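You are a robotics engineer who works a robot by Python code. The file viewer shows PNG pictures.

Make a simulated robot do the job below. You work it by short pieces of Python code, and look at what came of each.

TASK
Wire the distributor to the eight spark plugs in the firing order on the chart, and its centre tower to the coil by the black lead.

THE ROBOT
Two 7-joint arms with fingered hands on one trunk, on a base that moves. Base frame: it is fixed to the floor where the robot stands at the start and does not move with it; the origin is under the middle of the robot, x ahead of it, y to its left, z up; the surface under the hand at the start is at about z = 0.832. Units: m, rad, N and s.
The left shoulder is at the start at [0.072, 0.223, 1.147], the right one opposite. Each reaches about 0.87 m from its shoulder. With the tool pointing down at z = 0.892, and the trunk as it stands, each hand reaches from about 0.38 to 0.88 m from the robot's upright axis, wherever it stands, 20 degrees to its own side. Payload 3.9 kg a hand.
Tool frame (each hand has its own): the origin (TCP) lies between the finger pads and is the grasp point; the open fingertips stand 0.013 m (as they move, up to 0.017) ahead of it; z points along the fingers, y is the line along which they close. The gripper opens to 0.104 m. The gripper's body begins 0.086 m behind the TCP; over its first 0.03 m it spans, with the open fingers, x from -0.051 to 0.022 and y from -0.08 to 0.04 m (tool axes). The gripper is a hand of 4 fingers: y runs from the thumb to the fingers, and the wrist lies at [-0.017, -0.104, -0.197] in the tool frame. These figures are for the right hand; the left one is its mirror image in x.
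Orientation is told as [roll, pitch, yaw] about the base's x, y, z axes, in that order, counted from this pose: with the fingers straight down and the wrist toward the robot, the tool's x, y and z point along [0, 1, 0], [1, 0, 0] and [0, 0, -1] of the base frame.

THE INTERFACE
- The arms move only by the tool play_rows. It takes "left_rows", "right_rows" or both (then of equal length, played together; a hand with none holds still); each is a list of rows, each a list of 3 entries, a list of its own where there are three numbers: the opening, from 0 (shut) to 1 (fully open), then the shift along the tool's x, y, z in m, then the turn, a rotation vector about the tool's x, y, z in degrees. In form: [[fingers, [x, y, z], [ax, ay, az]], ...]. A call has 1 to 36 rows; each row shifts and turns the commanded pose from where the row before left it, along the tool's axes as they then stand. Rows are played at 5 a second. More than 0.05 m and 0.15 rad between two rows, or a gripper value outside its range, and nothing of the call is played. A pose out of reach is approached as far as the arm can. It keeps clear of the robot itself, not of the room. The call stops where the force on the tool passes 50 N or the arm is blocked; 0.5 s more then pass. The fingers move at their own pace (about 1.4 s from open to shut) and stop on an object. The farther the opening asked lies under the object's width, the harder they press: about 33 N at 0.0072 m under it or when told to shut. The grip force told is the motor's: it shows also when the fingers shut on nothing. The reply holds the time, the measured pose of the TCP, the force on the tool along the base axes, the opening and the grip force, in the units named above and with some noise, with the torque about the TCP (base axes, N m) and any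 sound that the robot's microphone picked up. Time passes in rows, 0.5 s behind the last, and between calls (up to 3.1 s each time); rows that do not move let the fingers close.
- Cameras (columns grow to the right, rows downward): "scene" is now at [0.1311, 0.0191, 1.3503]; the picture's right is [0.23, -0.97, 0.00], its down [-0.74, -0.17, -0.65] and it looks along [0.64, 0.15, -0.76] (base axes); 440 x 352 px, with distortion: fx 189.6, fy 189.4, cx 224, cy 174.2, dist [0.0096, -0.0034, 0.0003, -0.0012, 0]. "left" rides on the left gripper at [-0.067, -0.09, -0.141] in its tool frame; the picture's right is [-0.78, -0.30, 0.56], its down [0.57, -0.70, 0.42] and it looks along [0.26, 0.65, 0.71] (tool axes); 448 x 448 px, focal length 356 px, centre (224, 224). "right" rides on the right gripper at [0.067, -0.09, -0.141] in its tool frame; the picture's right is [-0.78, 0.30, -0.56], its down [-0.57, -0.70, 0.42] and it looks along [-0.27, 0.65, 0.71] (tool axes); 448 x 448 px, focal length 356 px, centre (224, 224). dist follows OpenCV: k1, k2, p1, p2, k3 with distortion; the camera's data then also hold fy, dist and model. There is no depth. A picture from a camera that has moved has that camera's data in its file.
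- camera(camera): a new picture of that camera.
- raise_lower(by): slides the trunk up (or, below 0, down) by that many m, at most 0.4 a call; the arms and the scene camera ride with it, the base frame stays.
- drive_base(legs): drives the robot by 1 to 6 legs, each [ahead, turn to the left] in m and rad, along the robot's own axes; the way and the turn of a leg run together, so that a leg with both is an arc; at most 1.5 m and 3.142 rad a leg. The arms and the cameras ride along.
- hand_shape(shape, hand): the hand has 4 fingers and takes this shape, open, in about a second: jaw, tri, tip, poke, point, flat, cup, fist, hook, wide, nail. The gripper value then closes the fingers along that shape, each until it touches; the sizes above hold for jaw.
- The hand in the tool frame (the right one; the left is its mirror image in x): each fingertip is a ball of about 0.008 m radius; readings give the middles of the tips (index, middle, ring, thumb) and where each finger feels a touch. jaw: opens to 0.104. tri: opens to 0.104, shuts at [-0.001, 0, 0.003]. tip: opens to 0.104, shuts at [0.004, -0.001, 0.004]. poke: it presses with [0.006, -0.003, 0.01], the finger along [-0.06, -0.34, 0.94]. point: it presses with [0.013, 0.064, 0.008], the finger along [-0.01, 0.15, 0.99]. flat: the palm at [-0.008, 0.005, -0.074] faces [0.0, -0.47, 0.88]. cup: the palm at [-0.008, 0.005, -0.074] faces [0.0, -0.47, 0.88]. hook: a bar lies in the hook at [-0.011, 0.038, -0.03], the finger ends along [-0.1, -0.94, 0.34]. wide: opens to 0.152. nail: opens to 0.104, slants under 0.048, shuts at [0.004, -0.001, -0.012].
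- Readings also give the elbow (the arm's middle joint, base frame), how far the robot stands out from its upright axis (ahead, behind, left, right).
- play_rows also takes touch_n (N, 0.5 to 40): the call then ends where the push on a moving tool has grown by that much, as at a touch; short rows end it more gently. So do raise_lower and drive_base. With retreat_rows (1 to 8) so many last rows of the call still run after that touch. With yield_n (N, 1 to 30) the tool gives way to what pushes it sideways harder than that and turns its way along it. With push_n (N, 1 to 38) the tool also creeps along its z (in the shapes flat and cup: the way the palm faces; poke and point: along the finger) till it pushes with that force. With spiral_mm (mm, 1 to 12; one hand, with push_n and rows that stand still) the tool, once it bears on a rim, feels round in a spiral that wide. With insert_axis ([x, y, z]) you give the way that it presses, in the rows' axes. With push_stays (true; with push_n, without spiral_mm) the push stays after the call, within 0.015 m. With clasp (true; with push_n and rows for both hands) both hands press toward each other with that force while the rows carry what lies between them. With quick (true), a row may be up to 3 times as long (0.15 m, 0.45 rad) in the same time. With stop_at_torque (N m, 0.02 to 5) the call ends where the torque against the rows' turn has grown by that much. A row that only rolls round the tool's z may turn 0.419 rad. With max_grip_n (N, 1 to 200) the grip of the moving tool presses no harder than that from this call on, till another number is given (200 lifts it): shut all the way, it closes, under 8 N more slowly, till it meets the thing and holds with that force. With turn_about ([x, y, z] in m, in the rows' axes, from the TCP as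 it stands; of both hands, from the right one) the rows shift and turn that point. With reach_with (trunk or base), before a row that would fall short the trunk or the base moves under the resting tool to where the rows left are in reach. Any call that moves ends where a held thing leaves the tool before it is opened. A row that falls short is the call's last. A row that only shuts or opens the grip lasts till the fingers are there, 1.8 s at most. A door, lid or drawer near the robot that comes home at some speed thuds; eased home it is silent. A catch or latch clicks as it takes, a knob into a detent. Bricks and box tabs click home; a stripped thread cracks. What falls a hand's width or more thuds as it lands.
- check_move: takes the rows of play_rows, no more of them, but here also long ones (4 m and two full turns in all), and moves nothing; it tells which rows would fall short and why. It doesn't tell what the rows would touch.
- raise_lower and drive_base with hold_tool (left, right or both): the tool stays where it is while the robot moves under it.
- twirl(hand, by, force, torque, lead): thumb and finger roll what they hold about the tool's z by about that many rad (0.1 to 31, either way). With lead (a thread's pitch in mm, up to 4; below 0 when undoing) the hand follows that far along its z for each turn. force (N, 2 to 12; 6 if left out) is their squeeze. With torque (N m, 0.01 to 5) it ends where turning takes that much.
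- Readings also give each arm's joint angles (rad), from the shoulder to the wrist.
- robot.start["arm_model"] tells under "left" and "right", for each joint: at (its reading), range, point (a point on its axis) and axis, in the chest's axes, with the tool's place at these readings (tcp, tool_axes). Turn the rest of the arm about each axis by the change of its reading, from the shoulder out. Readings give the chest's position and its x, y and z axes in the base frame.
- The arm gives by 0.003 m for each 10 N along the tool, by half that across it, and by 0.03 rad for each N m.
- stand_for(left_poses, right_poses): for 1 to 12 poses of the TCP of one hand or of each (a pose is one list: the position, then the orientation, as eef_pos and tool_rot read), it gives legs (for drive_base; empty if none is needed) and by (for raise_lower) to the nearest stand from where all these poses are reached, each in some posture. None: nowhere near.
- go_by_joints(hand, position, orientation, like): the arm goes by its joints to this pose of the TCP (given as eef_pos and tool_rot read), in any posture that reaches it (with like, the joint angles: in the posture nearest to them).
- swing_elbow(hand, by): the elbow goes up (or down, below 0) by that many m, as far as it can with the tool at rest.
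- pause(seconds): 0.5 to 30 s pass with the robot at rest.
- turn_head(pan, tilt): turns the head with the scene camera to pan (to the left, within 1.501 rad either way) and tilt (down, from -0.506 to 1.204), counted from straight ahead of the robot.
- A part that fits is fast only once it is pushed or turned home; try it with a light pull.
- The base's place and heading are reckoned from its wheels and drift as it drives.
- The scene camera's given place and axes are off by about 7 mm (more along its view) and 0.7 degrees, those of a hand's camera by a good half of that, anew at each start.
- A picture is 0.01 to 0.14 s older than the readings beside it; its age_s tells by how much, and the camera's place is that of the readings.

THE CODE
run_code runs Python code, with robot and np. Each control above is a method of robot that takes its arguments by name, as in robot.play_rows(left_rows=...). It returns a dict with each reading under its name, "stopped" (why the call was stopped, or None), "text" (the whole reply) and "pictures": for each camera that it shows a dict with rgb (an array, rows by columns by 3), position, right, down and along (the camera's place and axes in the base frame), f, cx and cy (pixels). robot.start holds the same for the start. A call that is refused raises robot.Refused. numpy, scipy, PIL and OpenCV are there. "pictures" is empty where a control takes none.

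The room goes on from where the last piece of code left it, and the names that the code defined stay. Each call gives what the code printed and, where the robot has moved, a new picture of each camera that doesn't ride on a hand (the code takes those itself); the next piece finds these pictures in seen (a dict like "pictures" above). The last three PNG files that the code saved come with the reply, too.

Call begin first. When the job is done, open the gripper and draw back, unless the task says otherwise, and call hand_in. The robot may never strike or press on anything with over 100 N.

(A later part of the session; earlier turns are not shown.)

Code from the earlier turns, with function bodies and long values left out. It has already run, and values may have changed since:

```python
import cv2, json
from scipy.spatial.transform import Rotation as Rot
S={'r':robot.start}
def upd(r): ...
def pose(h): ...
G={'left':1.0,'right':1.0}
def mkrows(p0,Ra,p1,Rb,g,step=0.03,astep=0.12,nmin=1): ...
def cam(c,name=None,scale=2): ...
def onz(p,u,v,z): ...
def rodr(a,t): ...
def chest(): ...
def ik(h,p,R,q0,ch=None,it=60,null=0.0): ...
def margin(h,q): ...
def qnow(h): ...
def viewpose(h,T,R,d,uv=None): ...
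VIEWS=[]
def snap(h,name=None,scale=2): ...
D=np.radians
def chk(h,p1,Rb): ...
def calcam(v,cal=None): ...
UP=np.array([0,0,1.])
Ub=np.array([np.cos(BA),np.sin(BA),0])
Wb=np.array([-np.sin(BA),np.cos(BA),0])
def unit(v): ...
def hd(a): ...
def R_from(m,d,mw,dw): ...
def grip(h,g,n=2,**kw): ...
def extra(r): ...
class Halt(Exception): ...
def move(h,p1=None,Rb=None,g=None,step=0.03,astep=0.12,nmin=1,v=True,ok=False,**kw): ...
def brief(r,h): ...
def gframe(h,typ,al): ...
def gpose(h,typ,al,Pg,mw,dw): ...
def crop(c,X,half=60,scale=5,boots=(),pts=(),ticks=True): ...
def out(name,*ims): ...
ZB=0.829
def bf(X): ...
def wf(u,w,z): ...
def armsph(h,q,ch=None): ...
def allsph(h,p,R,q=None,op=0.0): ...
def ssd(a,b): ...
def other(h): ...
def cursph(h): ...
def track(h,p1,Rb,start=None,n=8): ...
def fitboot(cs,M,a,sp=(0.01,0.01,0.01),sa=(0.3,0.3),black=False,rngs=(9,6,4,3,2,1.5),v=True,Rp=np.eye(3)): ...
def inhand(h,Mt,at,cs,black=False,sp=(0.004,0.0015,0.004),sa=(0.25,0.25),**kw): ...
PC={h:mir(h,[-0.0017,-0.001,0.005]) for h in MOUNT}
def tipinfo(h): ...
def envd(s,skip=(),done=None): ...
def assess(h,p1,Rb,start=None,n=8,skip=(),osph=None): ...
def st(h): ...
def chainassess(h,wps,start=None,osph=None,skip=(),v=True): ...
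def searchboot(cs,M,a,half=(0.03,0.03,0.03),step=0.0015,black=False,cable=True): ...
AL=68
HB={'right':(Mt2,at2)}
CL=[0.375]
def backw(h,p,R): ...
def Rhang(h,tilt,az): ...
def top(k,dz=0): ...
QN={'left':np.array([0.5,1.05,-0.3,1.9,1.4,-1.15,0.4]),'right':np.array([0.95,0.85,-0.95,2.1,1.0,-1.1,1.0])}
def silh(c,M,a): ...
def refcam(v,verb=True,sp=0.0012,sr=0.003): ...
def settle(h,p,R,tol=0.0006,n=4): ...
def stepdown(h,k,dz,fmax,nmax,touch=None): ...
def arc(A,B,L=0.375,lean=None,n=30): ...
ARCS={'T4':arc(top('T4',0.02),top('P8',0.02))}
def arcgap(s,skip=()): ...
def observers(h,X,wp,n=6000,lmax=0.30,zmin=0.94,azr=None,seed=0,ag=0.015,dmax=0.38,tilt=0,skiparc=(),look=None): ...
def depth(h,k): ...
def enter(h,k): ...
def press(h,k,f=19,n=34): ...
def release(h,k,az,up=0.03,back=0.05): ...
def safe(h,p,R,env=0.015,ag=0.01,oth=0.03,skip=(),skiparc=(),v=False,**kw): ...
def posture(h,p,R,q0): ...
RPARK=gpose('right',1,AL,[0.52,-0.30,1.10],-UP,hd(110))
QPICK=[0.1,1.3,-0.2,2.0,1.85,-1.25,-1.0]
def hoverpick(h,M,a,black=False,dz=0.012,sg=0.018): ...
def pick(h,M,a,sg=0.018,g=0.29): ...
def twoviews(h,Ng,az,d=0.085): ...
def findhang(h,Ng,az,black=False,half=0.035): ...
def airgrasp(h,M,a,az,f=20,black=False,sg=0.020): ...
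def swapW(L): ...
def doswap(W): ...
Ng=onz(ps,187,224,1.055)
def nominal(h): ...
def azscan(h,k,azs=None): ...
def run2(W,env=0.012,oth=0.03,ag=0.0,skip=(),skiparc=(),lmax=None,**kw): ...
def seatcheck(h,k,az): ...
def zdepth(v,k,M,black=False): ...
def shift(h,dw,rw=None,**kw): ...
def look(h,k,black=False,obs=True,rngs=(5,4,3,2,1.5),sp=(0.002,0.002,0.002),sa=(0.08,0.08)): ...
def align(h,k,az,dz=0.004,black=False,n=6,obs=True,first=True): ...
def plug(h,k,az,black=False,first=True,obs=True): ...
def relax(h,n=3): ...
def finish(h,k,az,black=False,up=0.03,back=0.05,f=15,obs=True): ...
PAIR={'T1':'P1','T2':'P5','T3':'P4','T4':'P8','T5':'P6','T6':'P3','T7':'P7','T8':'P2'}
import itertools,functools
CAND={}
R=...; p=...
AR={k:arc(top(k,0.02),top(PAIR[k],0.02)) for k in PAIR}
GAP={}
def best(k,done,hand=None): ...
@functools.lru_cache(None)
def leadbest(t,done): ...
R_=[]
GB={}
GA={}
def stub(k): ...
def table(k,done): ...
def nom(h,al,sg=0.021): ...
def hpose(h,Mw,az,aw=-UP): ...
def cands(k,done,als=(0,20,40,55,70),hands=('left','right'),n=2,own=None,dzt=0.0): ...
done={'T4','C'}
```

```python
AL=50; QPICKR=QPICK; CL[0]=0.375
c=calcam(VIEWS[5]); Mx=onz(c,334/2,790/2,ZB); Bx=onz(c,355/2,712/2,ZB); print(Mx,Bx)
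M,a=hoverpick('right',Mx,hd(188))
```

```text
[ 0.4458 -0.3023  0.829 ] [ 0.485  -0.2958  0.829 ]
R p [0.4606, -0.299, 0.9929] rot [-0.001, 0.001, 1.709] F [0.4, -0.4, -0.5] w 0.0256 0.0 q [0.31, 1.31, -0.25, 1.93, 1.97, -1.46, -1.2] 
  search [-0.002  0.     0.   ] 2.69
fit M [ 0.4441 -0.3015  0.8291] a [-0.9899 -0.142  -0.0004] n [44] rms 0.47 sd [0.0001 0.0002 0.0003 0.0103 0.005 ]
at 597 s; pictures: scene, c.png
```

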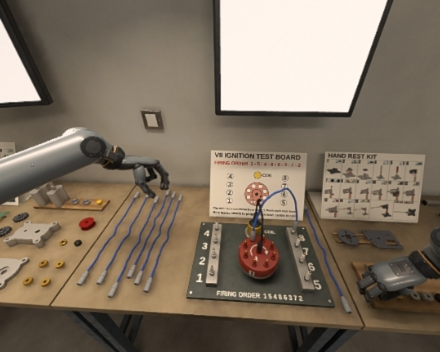

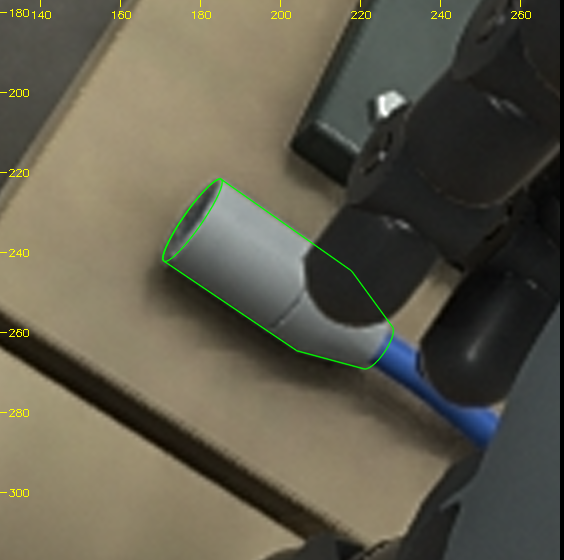

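```python
c=calcam(VIEWS[-1]); print(bf(onz(c,202.5,211.5,0.832)),bf(M))
pick('right',M-Wb*0.001,a,g=0.26)
```

```text
[-0.1175 -0.2318  0.832 ] [-0.1265 -0.2593  0.8291]
  settle right 1 [-0.0006  0.0002 -0.0003]
  ! ["stopped in row 12 (right hand): the force on the tool changed by as much as was asked; the commanded pose now lies on the row's line, as far along as the tool got"]
  touch at [0.0002 0.0005 0.0016]
  tips [0.0076, 0.0146, 0.0032] [-0.0108, 0.0144, 0.0044] [-0.0006, -0.0143, 0.0014] touch [[0.0077, 0.0102, 0.0047], [-0.011, 0.0081, 0.0049], None, [-0.0003, -0.0081, 0.0043]] w 0.0144 15.3
  tips [0.0079, 0.014, 0.0035] [-0.0113, 0.0141, 0.003] [0.0005, -0.0121, 0.002] touch [[0.0089, 0.0091, 0.0049], [-0.0117, 0.009, 0.0055], None, [-0.0003, -0.0077, 0.0042]] w 0.0128 25.8
at 608 s; pictures: scene, c.png
```

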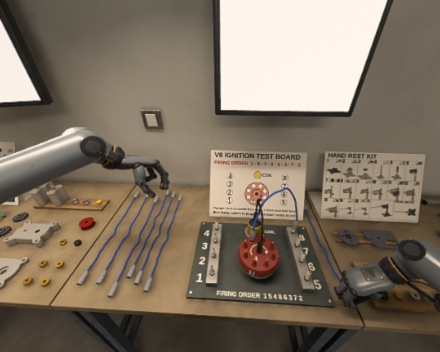

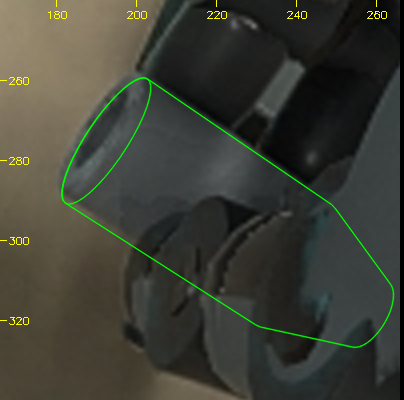

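```python
def mirpose(p,R):
    Mw=np.diag([1,-1,1.]); return Mw@np.array(p),Mw@R@np.diag([-1,1,1.])
pr_,Rr=pose('right')
W=[(pr_+UP*0.12+Ub*0.03,Rr),gpose('right',2,0,wf(0.04,-0.265,1.16),unit(UP+hd(188)),hd(98)*0.5-UP*0.5),gpose('right',2,0,wf(0.10,-0.265,1.30),UP,hd(90)),gpose('right',2,0,wf(0.02,-0.26,1.42),UP,hd(85)),gpose('right',2,0,[0.52,-0.15,1.46],UP,hd(80))]
chainassess('right',W,v=False)
for w in W: safe('right',*w,step=0.012,astep=0.06)
brief(S['r'],'right'); tipinfo('right')
Ng=backw('right',*pose('right'))-UP*(CL[0]+0.02); print(Ng)
safe('left',*gpose('left',1,AL,[0.45,0.15,1.15],-UP,hd(-80)))
for az in (-60,-80,-100):
    pg,Rg=gpose('left',1,AL,Ng,-UP,hd(az)); A=assess('left',pg,Rg); print(az,A,arcgap(allsph('left',pg,Rg,A['q'])))
```

```text
Traceback (most recent call last):
  File "code97", line 7, in <module>
    for w in W: safe('right',*w,step=0.012,astep=0.06)
                ~~~~^^^^^^^^^^^^^^^^^^^^^^^^^^^^^^^^^^
  File "code72", line 7, in safe
    if not t.startswith('every'): raise Halt(t[:300])
                                  ^^^^^^^^^^^^^^^^^^^
Halt: right hand would fall short: row 8, 9 (row 8: joint 6 at its end (1 is at the shoulder); short by 0.022 m and 0.122 rad; no clear posture reaches the last pose from here; it does with the base 0.1 m ahead and 0.0 to the left; it does with the tool turned by [0.07, -0.209, -0.471] rad about the base
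at 611 s; pictures: scene
```

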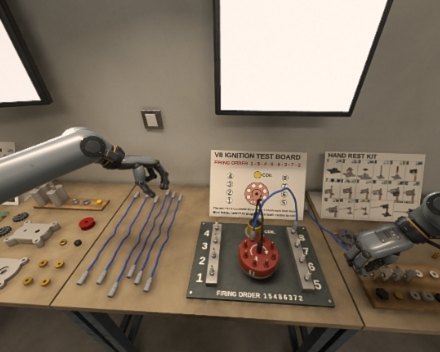

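```python
def rollmove(h,Pg,mw,rolls=range(-60,61,15),ag=0.01,**kw):
    p0,Ra=pose(h); m=HB[h][1]; mw=unit(mw); m0=Ra@m; ax=np.cross(m0,mw); R1=rodr(unit(ax+1e-9),np.arctan2(np.linalg.norm(ax),m0@mw))@Ra; o=[]
    for ro in rolls:
        R=rodr(mw,D(ro))@R1; p=np.array(Pg)-R@PC[h]; A=assess(h,p,R,n=6)
        if A['err']<0.002 and A['env'][0]>0.015: o.append((min(margin(h,A['q']),0.5)+0.3*min(abs(A['q'][5]),0.6)-0.001*abs(ro),ro,p,R))
    o.sort(key=lambda t:-t[0])
    for sc,ro,p,R in o[:5]:
        if chk(h,p,R).startswith('every'):
            safe(h,p,R,ag=ag,step=0.012,astep=0.06,**kw); print('  roll',ro,qnow(h).round(1)); return
    raise Halt('no roll')
rollmove('right',wf(0.02,-0.265,1.14),UP*1.2+hd(188))
rollmove('right',wf(0.10,-0.265,1.30),UP)
rollmove('right',wf(0.02,-0.26,1.42),UP)
rollmove('right',[0.52,-0.15,1.46],UP)
brief(S['r'],'right'); tipinfo('right')
Ng=backw('right',*pose('right'))-UP*(CL[0]+0.02); print(Ng)
safe('left',*gpose('left',1,AL,[0.47,0.18,1.15],-UP,hd(-80)))
for az in (-60,-80,-100):
    pg,Rg=gpose('left',1,AL,Ng,-UP,hd(az)); A=assess('left',pg,Rg); print(az,A,arcgap(allsph('left',pg,Rg,A['q'])))
```

```text
roll -60 [ 1.   0.8 -0.2  0.5  2.4 -1.9 -0.6]
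  roll -30 [ 0.8  1.1 -0.2  1.2  2.5 -1.1  0.5]
  roll 0 [ 0.7  1.3  0.   1.5  2.5 -1.1  0.8]
  roll 0 [ 0.7  1.4  0.   2.   2.4 -0.7  1.2]
R p [0.5246, -0.1546, 1.4624] rot [1.577, 0.004, 0.142] F [-0.2, 1.0, -0.8] w 0.0118 26.1 q [0.68, 1.45, 0.04, 1.97, 2.37, -0.71, 1.16] 
  tips [0.0083, 0.0123, 0.0035] [-0.0107, 0.0132, 0.0034] [-0.0009, -0.0127, 0.0021] touch [[0.0077, 0.0083, 0.0049], [-0.0109, 0.0084, 0.004], None, [-0.0006, -0.0084, 0.0043]] w 0.0118 26.1
[ 0.5228 -0.1496  1.0407]
Traceback (most recent call last):
  File "code98", line 18, in <module>
    safe('left',*gpose('left',1,AL,[0.47,0.18,1.15],-UP,hd(-80)))
    ~~~~^^^^^^^^^^^^^^^^^^^^^^^^^^^^^^^^^^^^^^^^^^^^^^^^^^^^^^^^^
  File "code72", line 7, in safe
    if not t.startswith('every'): raise Halt(t[:300])
                                  ^^^^^^^^^^^^^^^^^^^
Halt: left hand would fall short: row 5 (row 5: joint 2, 4 at its end (1 is at the shoulder); short by 0.006 m and 0.017 rad; another posture of the arm reaches the last pose; with reach_with the robot looks for a place from which the rows are in reach)
left fingertips at the last pose, as now bent (base
at 630 s; pictures: scene
```

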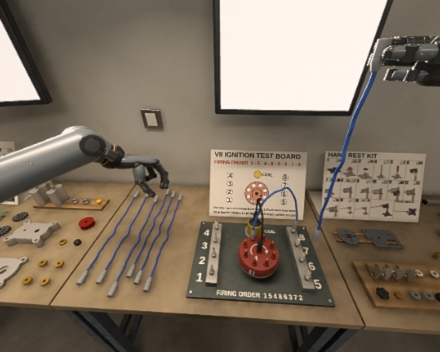

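```python
EXTRA=[]   # further soft things to keep off: hanging cable
def segok(h,start,p,R,os_,env,ag,oth,n=6):
    tr=track(h,p,R,start,n)
    for a_,b_,q,e in tr:
        if e>0.003 or margin(h,q)<0.045: return None
        s=allsph(h,a_,b_,q,0.006)
        if envd(s)[0]<env or arcgap(s)<ag or ssd(s,os_)<oth: return None
        if EXTRA and ssd(s,np.vstack(EXTRA))<0.012: return None
    return tr[-1][:3]
def rowsthrough(h,wps):
    p0,Ra=pose(h); rows=[]
    for p,R in wps: rows+=mkrows(p0,Ra,np.array(p),R,G[h],0.06,0.2); p0,Ra=np.array(p),R
    return rows
def goto(h,p,R,env=0.015,ag=0.012,oth=0.03,tries=150,**kw):
    p=np.array(p); os_=cursph(other(h)); s0=st(h); rg=np.random.default_rng(1); rv=Rot.from_matrix(s0[1].T@R).as_rotvec(); C=[[]]
    V=[]
    for i in range(tries):
        t=rg.uniform(0.1,0.9); v=s0[0]+(p-s0[0])*t+rg.normal(0,1,3)*[0.06,0.06,0.06]+UP*0.02; tt=np.clip(t+rg.normal(0,0.25),0,1)
        V.append((np.linalg.norm(v-s0[0])+np.linalg.norm(v-p),[(v,s0[1]@Rot.from_rotvec(rv*tt).as_matrix())]))
    V.sort(key=lambda x:x[0]); C+=[v for _,v in V]; nchk=0
    for via in C:
        s=s0
        for w in via+[(p,R)]:
            s=segok(h,s,*w,os_,env,ag,oth,n=int(np.clip(np.linalg.norm(w[0]-s[0])/0.02,3,14)))
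            if s is None: break
        if s is None: continue
        nchk+=1; t=robot.check_move(**{h+'_rows':rowsthrough(h,via+[(p,R)])[:36]})['text']
        if t.startswith('every'):
            for w in via+[(p,R)]: move(h,*w,v=False,**kw)
            return
        if nchk>12: break
    raise Halt('no path for '+h)
for az in (-40,-60,-80,-100,-120):
    pg,Rg=gpose('left',1,AL,Ng,-UP,hd(az)); q,e=ik('left',pg,Rg,QN['left'],null=0.1); s=allsph('left',pg,Rg,q)
    pv=pg-hd(az)*0.1; q2,e2=ik('left',pv,Rg,q,null=0.1); print(az,round(e,4),q.round(1),round(margin('left',q),2),arcgap(s),'view',round(margin('left',q2),2),arcgap(allsph('left',pv,Rg,q2)))
```

```text
-40 0.0 [ 0.6 -0.1 -1.   1.7 -0.5 -1.8  2.1] 0.21 0.069 view 0.23 0.084
-60 0.0 [ 0.6  0.1 -1.   1.9 -0.2 -1.6  2. ] 0.41 0.058 view 0.3 0.046
-80 0.0 [ 0.7  0.3 -1.   2.   0.1 -1.3  1.8] 0.53 0.046 view 0.26 0.009
-100 0.0 [ 0.7  0.4 -0.9  2.   0.5 -1.1  1.4] 0.53 0.035 view 0.41 -0.008
-120 0.0 [ 0.8  0.5 -0.9  1.9  1.  -1.   1. ] 0.65 0.017 view 0.72 -0.01
at 630 s; pictures: none, as the robot has not moved
```

```python
def twoviews(h,Ng,az,aw=-UP):
    pg,Rg=gpose(h,1,AL,Ng,aw,hd(az)); vs=[]
    EXTRA[:]=[np.array([np.r_[Ng+UP*z,0.015] for z in np.arange(-0.02,0.3,0.02)])]
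    try:
        for uv,d_ in (((315,120),0.25),((335,290),0.22)):
            if h=='right': uv=(448-uv[0],uv[1])
            goto(h,viewpose(h,Ng,Rg,d_,uv),Rg,g=0.38); upd(robot.pause(seconds=1.0)); vs.append(snap(h))
    finally: EXTRA[:]=[]
    return vs
def findhang(h,Ng,az,black=False,half=0.035,aw=-UP):
    vs=twoviews(h,Ng,az,aw); cs=[calcam(v) for v in vs]
    M=searchboot(cs,Ng+aw*0.02,aw,half=(half,half,half),step=0.002,black=black)
    M,a=fitboot(cs,M,aw,sa=(0.2,0.2),rngs=(6,4,3,2,1.5),black=black)
    out('c.png',*[crop(c,M+UP*0.02,60,3,[(M,a)]) for c in cs]); return M,a,cs
M,a,cs=findhang('left',Ng,-70)
```

```text
search [-0.007 -0.005  0.001] 2.82
fit M [ 0.519  -0.1565  1.0203] a [ 0.0658 -0.0311 -0.9973] n [49, 39] rms 0.63 sd [0.0002 0.0001 0.0002 0.0045 0.0059]
at 639 s; pictures: scene, c.png
```

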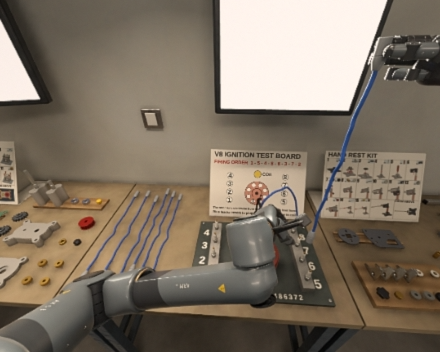

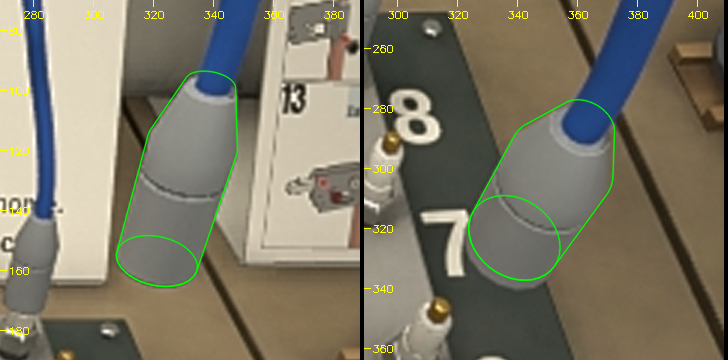

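```python
def centre_close(h,M,a,f=28,tgt=0.0007,black=False,sg=0.021):
    m,d=gframe(h,1,AL)
    for i in range(7):
        v0=snap(h); M,a1=fitboot([calcam(v0)],M,a,sp=(0.004,0.004,0.0004),sa=(0.02,0.02),rngs=(10,8,6,4,3,2,1.5),black=black,v=False)
        p,R=pose(h); off=R.T@(M-a1*sg-(p+R@PC[h])); err=off-d*tgt; im=crop(calcam(v0),M-a1*sg,50,4,[(M,a1)])
        print('  err d %.1f m %.1f y %.1f'%(err@d*1e3,err@m*1e3,err[1]*1e3))
        if abs(err@d)<0.0007 and abs(err@m)<0.002 and abs(err[1])<0.003: break
        if np.linalg.norm(err)>0.014: out('c.png',im); raise Halt('far off')
        shift(h,R@err*0.6); upd(robot.pause(seconds=0.5))
    grip(h,0.0,3,max_grip_n=10); grip(h,0.0,3,max_grip_n=f); tipinfo(h); v2=snap(h)
    Mt,at,M2,a2=inhand(h,PC[h]+m*sg,m,[calcam(v2)],sp=(0.002,0.002,0.002),sa=(0.12,0.12),rngs=(5,4,3,2,1.5),black=black)
    HB[h]=(Mt,at); out('c.png',im,crop(calcam(v2),M2-a2*sg,50,4,[(M2,a2)]))
def airgrasp(h,M,a,az,f=28,black=False,sg=0.021):
    m,d=gframe(h,1,AL); pg,Rg=gpose(h,1,AL,M-a*sg,a,hd(az)); pg=pg-Rg@d*0.0007; pre=pg-Rg@m*0.005-Rg@d*0.035
    safe(h,pre,Rg,g=0.38,ag=0.0); move(h,pg,Rg,step=0.006,v=False); grip(h,0.32,2); upd(robot.pause(seconds=0.6))
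    centre_close(h,M,a,f,black=black,sg=sg)
airgrasp('left',M,a,-70); upd(robot.pause(seconds=4)); tipinfo('left')
```

```text
err d 1.0 m 0.2 y 4.1
  err d 1.2 m 0.6 y 1.0
  err d 0.4 m -0.6 y -2.6
  tips [-0.0078, 0.0112, 0.005] [0.0114, 0.0096, 0.0044] [0.0012, -0.015, 0.0037] touch [[-0.0063, 0.0071, 0.0023], [0.0064, 0.0062, 0.0097], None, [-0.0001, -0.0099, 0.003]] w 0.0054 27.8
  inhand M [ 0.015  -0.0004  0.0238] a [0.6262 0.0514 0.7779] alpha 51.2 s 0.0230 off [-0.001  -0.0006  0.0009]
  tips [-0.0078, 0.0112, 0.005] [0.0114, 0.0096, 0.0044] [-0.0005, -0.0152, 0.0024] touch [[-0.0067, 0.0064, 0.0032], [0.007, 0.0065, 0.0084], None, [-0.0003, -0.0091, 0.0033]] w 0.005 27.7
at 652 s; pictures: scene, c.png
```

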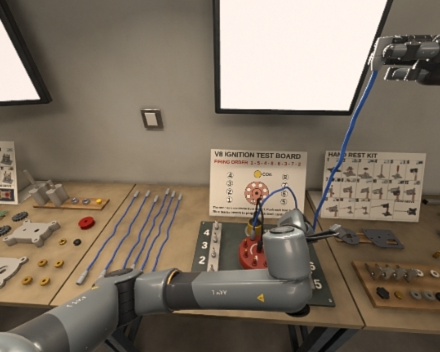

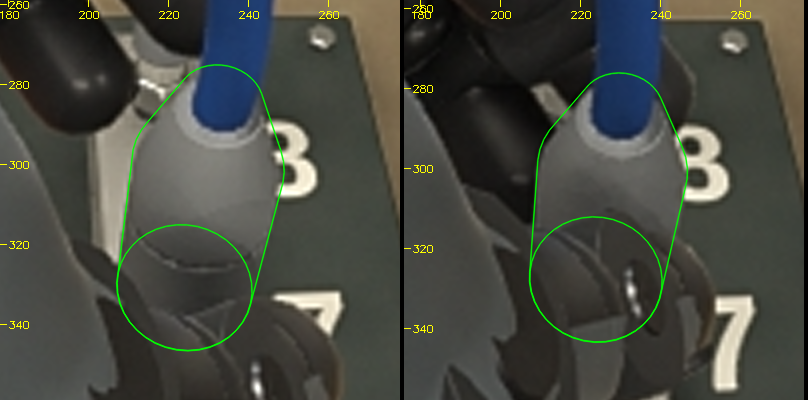

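```python
for tilt in (70,90,110):
  for az in (-150,-170,-190,-210):
    R=Rhang('left',tilt,az); A=assess('left',[0.60,-0.11,1.42],R,osph=np.array([[0,2,2,0.01]])); print(tilt,az,A['err'],round(margin('left',A['q']),2),A['q'],(-R@HB['left'][1]).round(2))
```

```text
70 -150 0.0 0.61 [ 2.04  0.6  -1.3   1.68  0.81 -1.4   0.14] [-0.84 -0.43 -0.32]
70 -170 0.0 0.67 [ 1.85  0.75 -1.13  1.84  0.83 -1.12 -0.1 ] [-0.94 -0.11 -0.32]
70 -190 0.0 0.62 [ 1.82  0.93 -1.14  1.89  1.13 -0.72 -0.42] [-0.92  0.21 -0.32]
70 -210 0.0001 0.35 [ 2.53  0.95 -2.22  1.72  0.83  0.42  0.19] [-0.79  0.52 -0.32]
90 -150 0.0 0.6 [ 2.05  0.6  -1.47  1.78  0.48 -1.41  0.17] [-0.7  -0.34 -0.63]
90 -170 0.0 0.57 [ 1.83  0.8  -1.31  1.94  0.36 -1.05  0.04] [-0.78 -0.08 -0.63]
90 -190 0.0 0.54 [ 1.76  0.99 -1.32  1.97  0.34 -0.53  0.02] [-0.76  0.19 -0.63]
90 -210 0.0 0.76 [ 1.7   1.05 -1.32  1.75 -0.16  0.12  0.47] [-0.65  0.43 -0.63]
110 -150 0.0 0.57 [ 2.02  0.59 -1.63  1.79  0.12 -1.44  0.16] [-0.47 -0.21 -0.85]
110 -170 0.0 0.59 [ 1.79  0.8  -1.46  1.92 -0.14 -1.04  0.16] [-0.52 -0.04 -0.85]
110 -190 0.0 0.62 [ 1.64  0.96 -1.36  1.89 -0.48 -0.52  0.45] [-0.5   0.14 -0.85]
110 -210 0.0 0.88 [ 1.07  0.58 -0.55  1.63 -1.26  0.34  0.74] [-0.42  0.3  -0.85]
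at 652 s; pictures: none, as the robot has not moved
```

```python
def swap(A,dz=0.0,dy=0.0):
    B=other(A); sg=1 if A=='left' else -1; Y=np.array([1,sg,1.]); pa,Ra=pose(A); pb,Rb=pose(B); off=np.array([0,dy*sg,dz])
    da=hd(-60*sg)*0.6-UP*0.5
    W=[((pa+np.array([0.0,0.07,-0.07])*Y,Ra),(pb+np.array([0.0,-0.02,0.09])*Y,Rb)),
       (gpose(A,2,0,np.array([0.54,0.31,1.28])*Y+off,unit(UP+hd(180+8*sg)),da),(np.array([0.56,0.08,1.27])*Y+off,Rhang(B,30,125*sg))),
       (gpose(A,2,0,np.array([0.50,0.30,1.22])*Y+off,unit(hd(180-5*sg)+UP*0.25),-UP),(np.array([0.60,0.13,1.44])*Y+off,Rhang(B,100,165*sg)))]
    if A=='right': W=[(b,a_) for a_,b in W]
    run2(W,lmax=0.385)
    tipinfo(B); grip(A,0.6,4,max_grip_n=200); HB.pop(A); upd(robot.pause(seconds=1))
    p,R=pose(A); move(A,p+np.array([0,0.03,0.04])*Y,R,step=0.012,v=False); move(A,np.array([0.52,0.42,1.22])*Y+off,R,v=False)
    upd(robot.pause(seconds=1)); tipinfo(B); print(qnow(A).round(1),qnow(B).round(1))
swap('right')
```

```text
! ['heard: thud', 'stopped in row 13 (right hand): the held thing left the tool; the commanded pose is now the measured one']
L p [0.5827, -0.1098, 1.3667] rot [1.219, -0.104, -1.012] F [0.8, 0.4, -1.2] w 0.0036 27.4 q [1.76, 0.51, -1.16, 1.81, 0.48, -1.57, 0.22] stopped in row 13 (right hand): the held thing left the tool; the commanded pose is now the measured one
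R p [0.5169, -0.308, 1.2512] rot [0.492, -0.457, 1.246] F [0.2, -0.2, 0.2] w 0.0 0.0 q [0.81, 1.04, 0.09, 1.32, 2.27, -1.92, -0.45] stopped in row 13 (right hand): the held thing left the tool; the commanded pose is now the measured one
Traceback (most recent call last):
  File "code103", line 13, in <module>
    swap('right')
    ~~~~^^^^^^^^^
  File "code103", line 9, in swap
    run2(W,lmax=0.385)
    ~~~~^^^^^^^^^^^^^^
  File "code84", line 12, in run2
    for w in W: move2(*w,v=False,**kw)
                ~~~~~^^^^^^^^^^^^^^^^^
  File "code46", line 29, in move2
    raise Halt(str(ex))
Halt: ['heard: thud', 'stopped in row 13 (right hand): the held thing left the tool; the commanded pose is now the measured one']
at 663 s; pictures: scene
```

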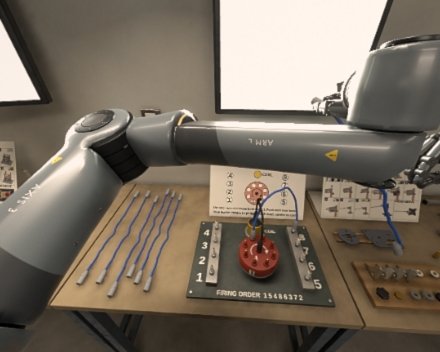

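```python
upd(robot.pause(seconds=2)); tipinfo('left'); tipinfo('right'); HB.pop('right',None)
print('gap',ssd(cursph('left'),cursph('right')))
vl=snap('left'); vr=snap('right'); out('c.png',cv2.resize(vl['rgb'],None,fx=1.3,fy=1.3),cv2.resize(vr['rgb'],None,fx=1.3,fy=1.3)); ps=cam('scene','s.png',2)
```

```text
tips [-0.009, 0.0103, 0.005] [0.0114, 0.0096, 0.0044] [0.0022, -0.0139, 0.0021] touch [[-0.0068, 0.0068, 0.0039], [0.0074, 0.0072, 0.0101], None, [0.0026, -0.0092, 0.003]] w 0.003 28.1
  tips [0.0077, 0.0056, 0.0035] [-0.0107, 0.0018, 0.0033] [-0.0003, -0.0012, 0.0019] touch None w 0.0 25.6
gap 0.12535528605233529
at 671 s; pictures: scene, c.png, s.png
```

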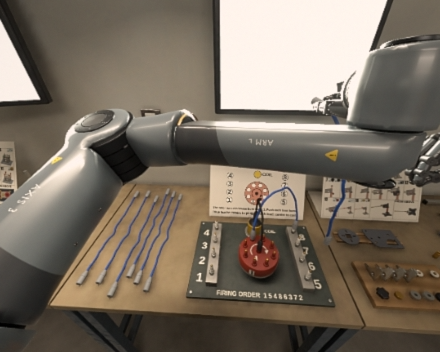

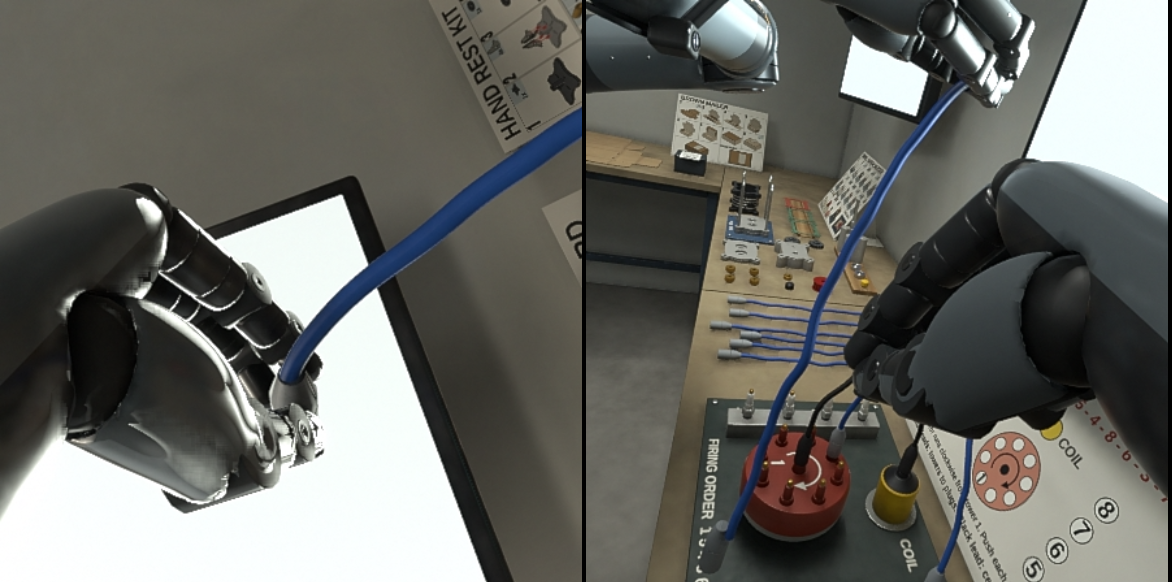

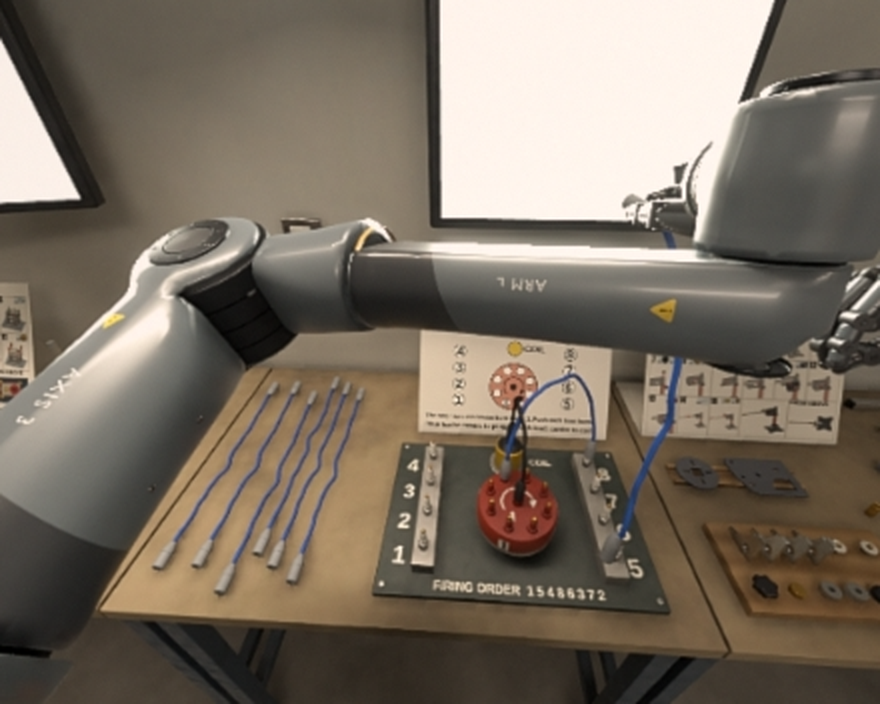

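```python
grip('right',0.5,2,max_grip_n=200)
safe('right',np.array([0.52,-0.42,1.2]),pose('right')[1])
safe('left',np.array([0.60,-0.13,1.43]),Rhang('left',100,-165),step=0.01,astep=0.05)
posture('right',*gpose('right',1,AL,[0.53,-0.40,1.10],-UP,hd(100)),[0.16,1.28,0.2,1.78,1.76,-1.35,0.02])
upd(robot.pause(seconds=3)); tipinfo('left')
ims=[]
for i in range(3): ps=cam('scene'); ims.append(crop(ps,(310,220),70,2)); upd(robot.pause(seconds=0.5))
out('c.png',*ims)
```

```text
R p [0.5315, -0.4023, 1.1048] rot [0.7, 0.0, 0.174] F [0.1, 0.7, 0.2] w 0.0513 0.0 q [0.1, 1.18, 0.3, 1.7, 1.85, -1.34, 0.17] 
  tips [-0.0079, 0.0108, 0.0051] [0.0114, 0.0096, 0.0044] [0.0023, -0.014, 0.0037] touch [[-0.0058, 0.0069, 0.0035], [0.0073, 0.0071, 0.0084], None, [0.0013, -0.0093, 0.0023]] w 0.0027 27.9
at 691 s; pictures: scene, c.png
```

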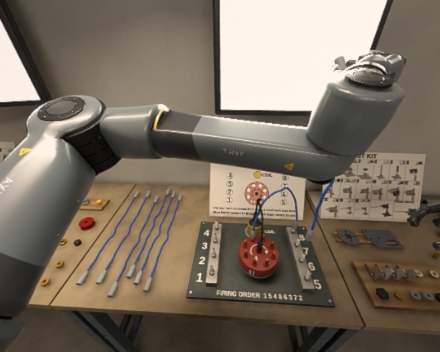

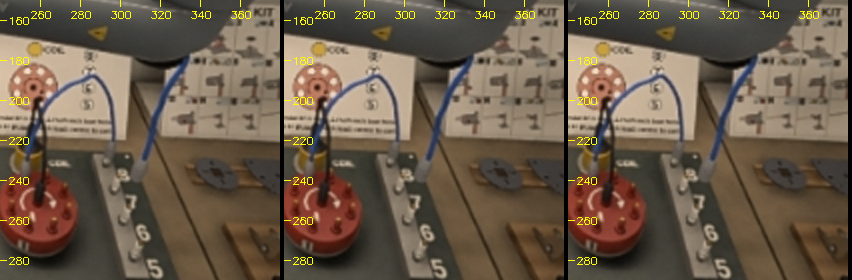

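```python
Ng=onz(ps,309,236,1.04); print(Ng)
M,a,cs=findhang('right',Ng,100)
```

```text
[ 0.5163 -0.143   1.04  ]
  search [ 0.019 -0.013 -0.011] 2.74
fit M [ 0.5346 -0.1565  1.011 ] a [ 0.0035  0.0138 -0.9999] n [49, 47] rms 0.60 sd [0.0001 0.0002 0.0002 0.0049 0.0045]
at 697 s; pictures: scene, c.png
```

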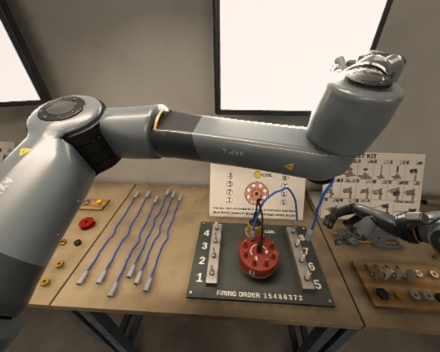

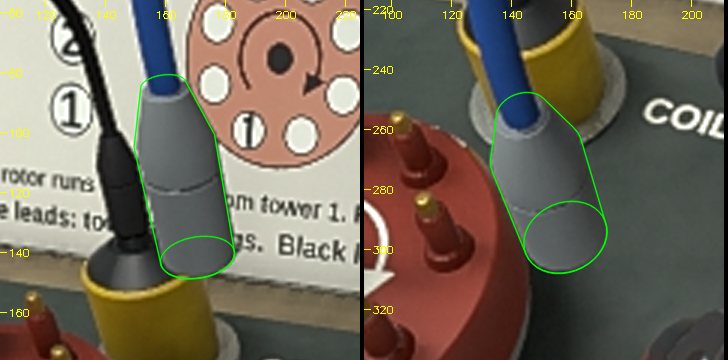

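```python
airgrasp('right',M,a,100); tipinfo('left')
def azscan(h,k,azs=None,own=None):
    sg=1 if h=='right' else -1; o=[]
    for az in (azs or range(0,161,15)):
        p,R=hpose(h,top(k,-0.023),sg*az); q,e=ik(h,p,R,QN[h],it=40,null=0.1); s=allsph(h,p,R,q,0.003); s2=s.copy(); s2[:,2]+=0.03
        ev=envd(s,(k,)); o.append('%d:%s e%d a%d m%.1f'%(sg*az,'X' if e>0.002 else '',ev[0]*1000,1000*min(arcgap(s),arcgap(s2)),margin(h,q))+(' o%d'%(1000*ssd(s,AR[own][3:-3])) if own else ''))
    print(h,k,' | '.join(o))
azscan('left','P6'); azscan('right','T5',own='T5')
```

```text
err d 0.8 m -1.7 y 2.9
  err d -2.2 m 1.7 y -0.4
  err d 0.7 m -0.4 y -1.3
  err d 3.0 m 0.2 y -2.6
  err d 2.0 m -0.7 y -0.5
  err d 0.3 m 1.1 y 0.5
  tips [0.0077, 0.0109, 0.005] [-0.0107, 0.0098, 0.0037] [-0.0024, -0.0145, 0.0019] touch [[0.0058, 0.0061, 0.0033], [-0.0068, 0.0065, 0.0116], None, [-0.001, -0.01, 0.0028]] w 0.0048 27.6
  inhand M [-0.0139 -0.0025  0.0219] a [-0.5826 -0.0389  0.8119] alpha 54.3 s 0.0209 off [-0.0001 -0.0007 -0.0001]
  tips [-0.0078, 0.01, 0.0049] [0.0112, 0.0091, 0.003] [0.0019, -0.0149, 0.0034] touch [[-0.0056, 0.0057, 0.0034], [0.007, 0.0063, 0.0109], None, [0.0009, -0.0095, 0.004]] w 0.0018 28.0
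left P6 0:X e6 a90 m0.0 | -15: e14 a83 m0.0 | -30: e22 a75 m0.1 | -45: e14 a53 m0.3 | -60: e13 a38 m0.4 | -75: e10 a31 m0.5 | -90: e15 a17 m0.6 | -105: e5 a-8 m0.7 | -120: e8 a-40 m0.7 | -135: e1 a-41 m0.6 | -150: e0 a-37 m0.5
right T5 0: e-7 a-2 m0.2 o25 | 15: e-3 a-3 m0.2 o24 | 30: e-12 a-11 m0.4 o24 | 45: e-10 a-10 m0.6 o24 | 60: e0 a1 m0.5 o24 | 75: e5 a9 m0.5 o17 | 90: e11 a16 m0.5 o4 | 105: e7 a15 m0.6 o-17 | 120: e4 a8 m0.8 o-25 | 135: e4 a-2 m1.0 o0 | 150: e2 a-18 m0.8 o-4
at 710 s; pictures: scene, c.png
```

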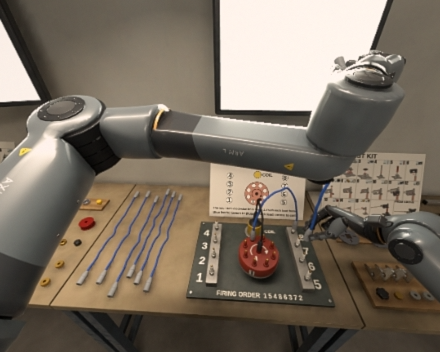

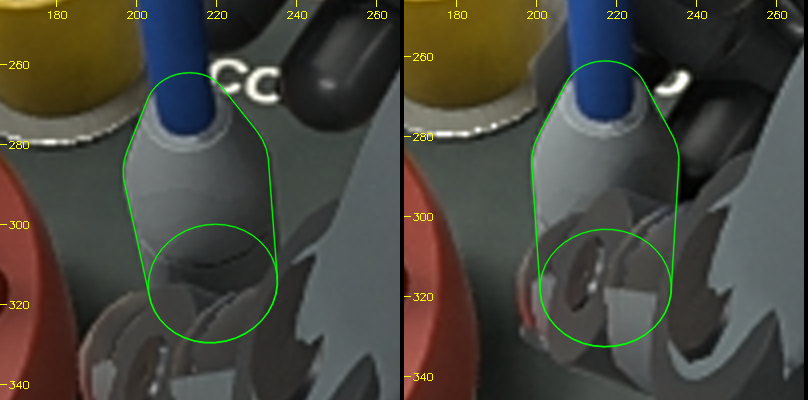

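```python
wp=hpose('left',top('P6',0.02),-88)
O=observers('right',top('P6',0.008),wp,7000,tilt=20,look=(45,100),lmax=0.25)
o=min(O,key=lambda c:abs(c[5]-70)); ob=(o[1],o[2])
W=[((np.array([0.58,-0.13,1.30]),Rhang('left',40,-130)),hpose('right',[0.55,-0.28,1.03],110)),
   (hpose('left',[0.55,-0.17,1.10],-90),(ob[0]+np.array([0,-0.03,0.04]),ob[1])),(wp,ob)]
run2(W,step=0.015,lmax=0.4); upd(robot.pause(seconds=1)); tipinfo('left')
M,a=look('left','P6',rngs=(9,7,5,4,3,2,1.5),sp=(0.003,0.003,0.003),sa=(0.2,0.2)); out('d.png',VIEWS[-1]['rgb'])
```

```text
0 az 111 tilt 16 [ 0.517 -0.288  0.94 ] look 50 down 33 dist 0.30 [139. 244.]
  1 az 119 tilt 16 [ 0.589 -0.29   0.951] look 69 down 38 dist 0.28 [ 74. 283.]
  2 az 148 tilt 17 [ 0.601 -0.271  0.979] look 88 down 41 dist 0.31 [132. 299.]
  3 az 145 tilt 16 [ 0.624 -0.287  0.945] look 92 down 35 dist 0.30 [ 93. 256.]
  tips [-0.0078, 0.01, 0.0049] [0.0112, 0.0091, 0.003] [0.0035, -0.0151, 0.0032] touch [[-0.005, 0.0056, 0.0042], [0.0068, 0.0062, 0.0084], None, [0.0018, -0.01, 0.0037]] w 0.0018 28.3
  rel post [-2.9 -4.3 21.6] tilt [ -4.4 -10.4] HB [ 0.0111 -0.0033  0.0245]
at 723 s; pictures: scene, c.png, d.png
```

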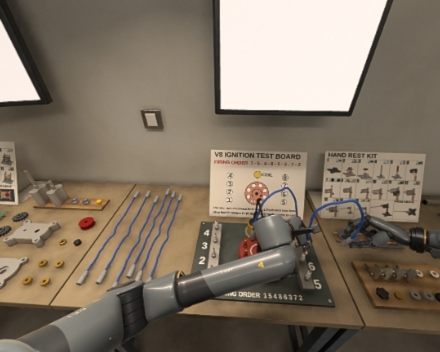

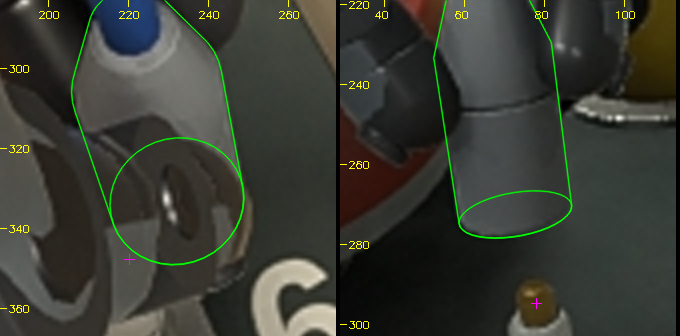

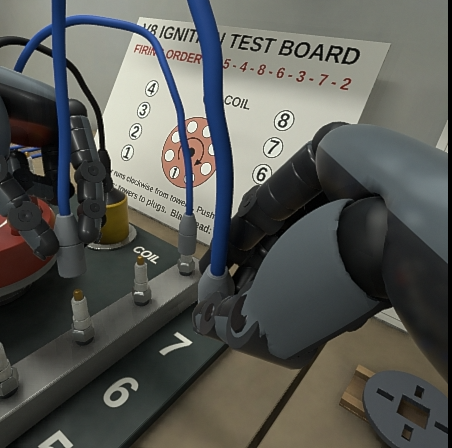

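```python
def play(h,rows,**kw):
    r=robot.play_rows(**{h+'_rows':rows},**kw); upd(r); ex=extra(r)
    sh=[l[:60] if 'as much as was asked' not in l else 'touch@'+l.split()[3] for l in ex]
    if ex: print('  !',sh)
    r['short']=any('out of reach' in l for l in ex)
    return r
def plug(h,k,az,black=False,first=True,obs=True,minclear=0.001):
    if seatcheck(h,k,az)<minclear: raise Halt('tight')
    if not align(h,k,az,black=black,first=first,obs=obs): raise Halt('not aligned')
    if not enter(h,k): raise Halt('did not enter')
    sn=press(h,k)
    if not sn and depth(h,k)>12: relax(h); sn=press(h,k,f=22)
    print('snap',sn)
    if obs: out('d.png',zdepth(snap(other(h)),k,top(k,-0.023),black))
    return sn
sn=plug('left','P6',-88)
```

```text
seat clearance (0.019336428783044445, 'P7') arc 0.04 oth 0.098
  rel post [ 0.  -0.1  6.2] tilt [ 1.1 -0.2] HB [ 0.0116 -0.0043  0.0234]
  entered, depth 10.2 xy [-1.1  1. ] [-1.6, -0.3, 0.7]
  ! ['heard: snap', 'touch@27']
  pressed, depth 21.8 [-1.5, -1.4, 3.3]
  tips [-0.0078, 0.01, 0.0049] [0.0112, 0.0091, 0.003] [0.003, -0.0139, 0.0031] touch [[-0.0058, 0.0068, 0.0043], [0.0075, 0.0062, 0.0099], None, [0.0018, -0.0084, 0.0029]] w 0.0018 30.1
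snap True
  seen depth 21.0
at 734 s; pictures: scene, c.png, d.png
```

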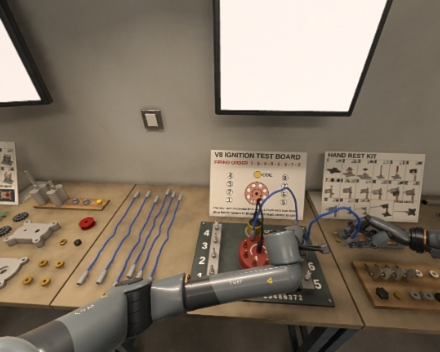

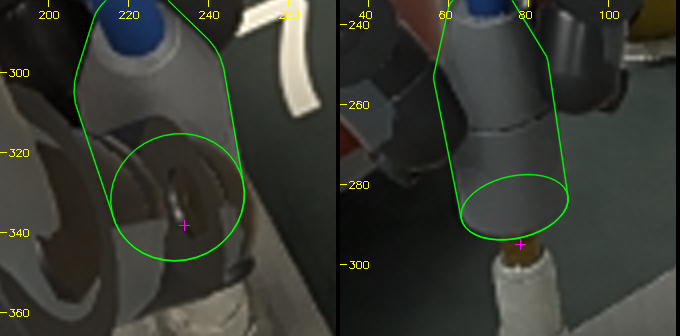

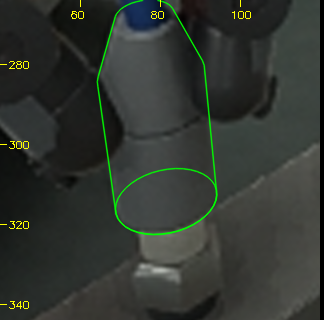

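```python
finish('left','P6',-88,back=0.035)
p,R=pose('left'); safe('left',p+np.array([-0.06,0.0,0.02]),R,ag=0.005)
wp=hpose('right',top('T5',0.012),88)
O=observers('left',top('T5',0.006),wp,14000,tilt=25,zmin=0.95,dmax=0.40)
```

```text
relaxed [-0.1 -0.4  4.9]
  ! ['touch@12']
  pressed, depth 22.0 [-1.1, 0.3, 3.5]
  tips [-0.0078, 0.01, 0.0049] [0.0113, 0.0097, 0.0038] [0.0025, -0.0145, 0.0016] touch [[-0.0056, 0.0067, 0.0047], [0.0072, 0.0072, 0.0088], None, [0.0017, -0.0085, 0.0034]] w 0.0024 30.2
  relaxed [ 0.1 -1.2  3.4]
  tips [-0.0084, 0.0219, 0.0036] [0.0116, 0.0208, 0.0036] [-0.0001, -0.0223, 0.0037] touch None w 0.0281 0.0
L p [0.5588, -0.1393, 0.9633] rot [-0.499, -0.042, 0.027] F [0.1, -0.1, 0.4] w 0.0281 0.0 q [0.69, 0.31, -1.02, 1.76, 0.18, -1.17, 1.53] 
  seen depth 21.5
  0 az -151 tilt 17 [0.664 0.023 1.04 ] look -106 down 47 dist 0.30 [353. 352.]
  1 az -131 tilt 4 [0.642 0.058 0.956] look -93 down 39 dist 0.25 [386. 247.]
  2 az -124 tilt 24 [0.648 0.036 1.026] look -80 down 44 dist 0.27 [390. 382.]
  3 az -115 tilt 5 [0.578 0.062 0.961] look -66 down 39 dist 0.26 [329. 232.]
  4 az -101 tilt 15 [0.596 0.072 0.953] look -60 down 33 dist 0.24 [396. 260.]
  5 az -85 tilt 17 [0.565 0.076 0.953] look -44 down 32 dist 0.24 [403. 260.]
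  6 az -77 tilt 17 [0.532 0.049 0.987] look -28 down 38 dist 0.27 [346. 287.]
  7 az -64 tilt 20 [0.463 0.02  1.026] look -7 down 37 dist 0.33 [314. 290.]
  8 az -63 tilt 14 [ 0.415 -0.03   0.996] look 2 down 31 dist 0.35 [261. 215.]
at 749 s; pictures: scene, d.png
```

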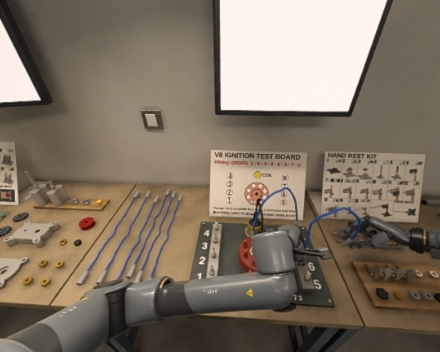

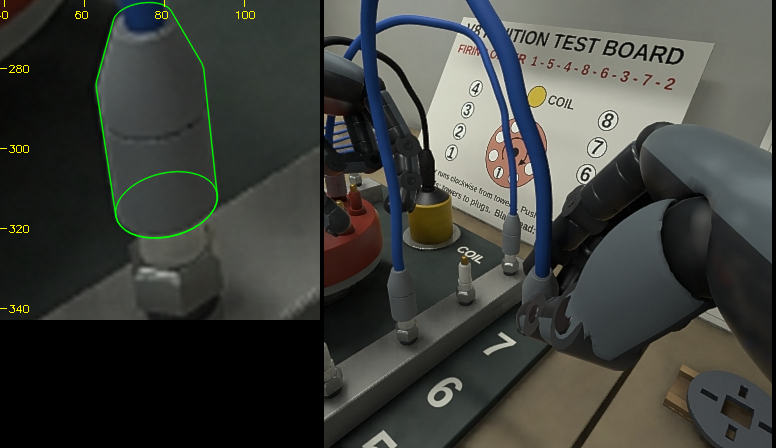

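```python
o=O[5]; goto('left',o[1]+np.array([-0.015,0.02,0.005]),o[2],ag=0.008)
for Mw,az in (([0.50,-0.25,1.02],105),([0.475,-0.16,1.04],95),([0.52,-0.085,1.02],90)):
    safe('right',*hpose('right',Mw,az),step=0.012,ag=0.005)
upd(robot.pause(seconds=1)); tipinfo('right'); vl=snap('left'); vr=snap('right'); out('d.png',vl['rgb'],vr['rgb'])
```

```text
tips [0.008, 0.0105, 0.0045] [-0.0109, 0.007, 0.0034] [-0.0001, -0.0164, 0.0029] touch [[0.0063, 0.006, 0.0033], [-0.0067, 0.0042, 0.0108], None, [0.0, -0.0116, 0.003]] w 0.004 28.1
at 761 s; pictures: scene, d.png
```

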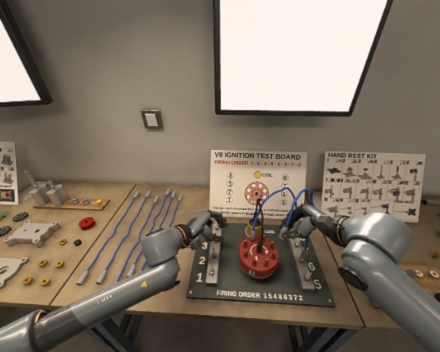

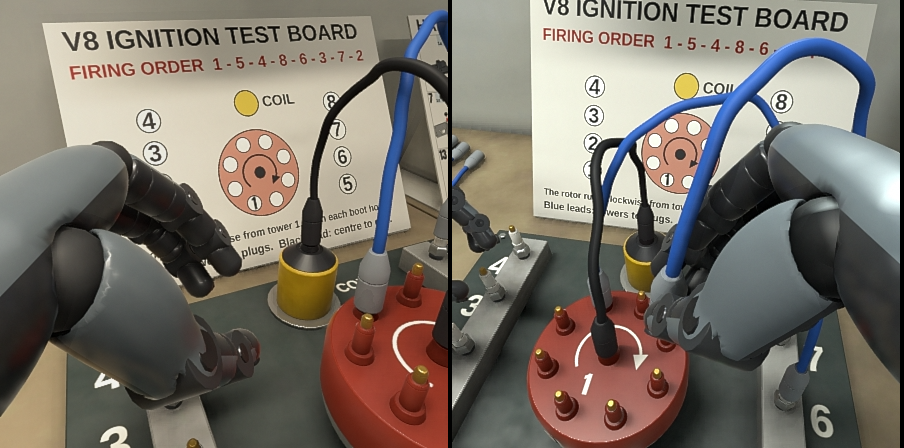

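```python
p,R=pose('left'); safe('left',p+np.array([-0.012,-0.005,0.0]),rodr(UP,D(-6))@R,ag=0.005)
safe('right',*hpose('right',[0.555,-0.07,0.975],88),step=0.01,ag=0.003,env=0.008)
safe('right',*hpose('right',top('T5',0.014),88),step=0.006,ag=0.0,env=0.005); upd(robot.pause(seconds=1))
M,a=look('right','T5',rngs=(9,7,5,4,3,2,1.5),sp=(0.003,0.003,0.003),sa=(0.2,0.2)); out('d.png',VIEWS[-1]['rgb'],VIEWS[-2]['rgb'])
```

```text
rel post [-2.2  4.7 13.4] tilt [-1.7  8.4] HB [-0.0096 -0.005   0.0257]
at 769 s; pictures: scene, c.png, d.png
```

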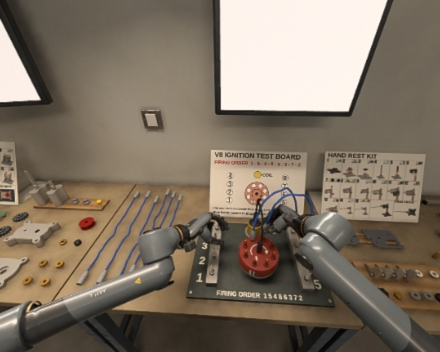

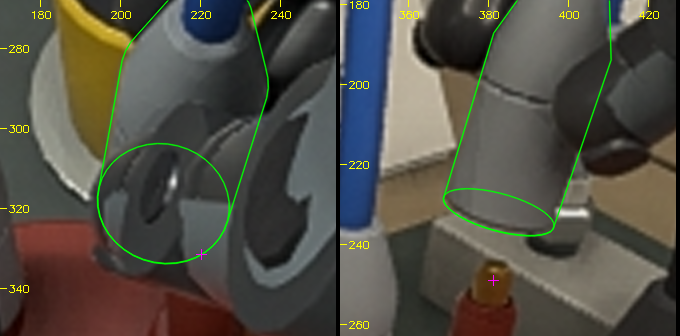

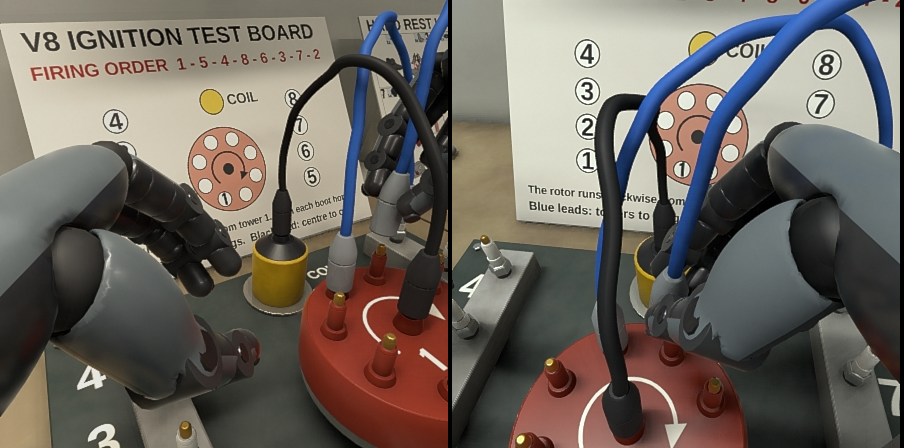

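```python
sn=plug('right','T5',88)
```

```text
seat clearance (0.012142011777552565, 'T6') arc 0.018 oth 0.113
  rel post [ 0.3 -0.2  5.7] tilt [ 0.5 -0.1] HB [-0.0095 -0.0055  0.024 ]
  entered, depth 8.0 xy [0.  0.6] [-0.4, 0.0, 0.2]
  ! ['touch@22']
  pressed, depth 17.1 [-3.0, -1.5, 3.0]
  tips [0.0076, 0.0086, 0.0038] [-0.0112, 0.0083, 0.0038] [0.0004, -0.0155, 0.0015] touch [[0.0062, 0.0063, 0.0028], [-0.0066, 0.0049, 0.0089], None, [-0.001, -0.0095, 0.0035]] w 0.0036 30.0
  relaxed [ 1.8 -0.9  3.5]
  ! ['heard: snap', 'touch@24']
  pressed, depth 23.1 [-3.3, 0.0, 4.3]
  tips [0.0074, 0.0082, 0.0052] [-0.0112, 0.0083, 0.0038] [-0.0008, -0.0149, 0.0017] touch [[0.0053, 0.0077, 0.0025], [-0.0072, 0.0053, 0.0086], None, [-0.0001, -0.0097, 0.0036]] w 0.0047 30.1
snap True
  seen depth 22.0
at 790 s; pictures: scene, c.png, d.png
```

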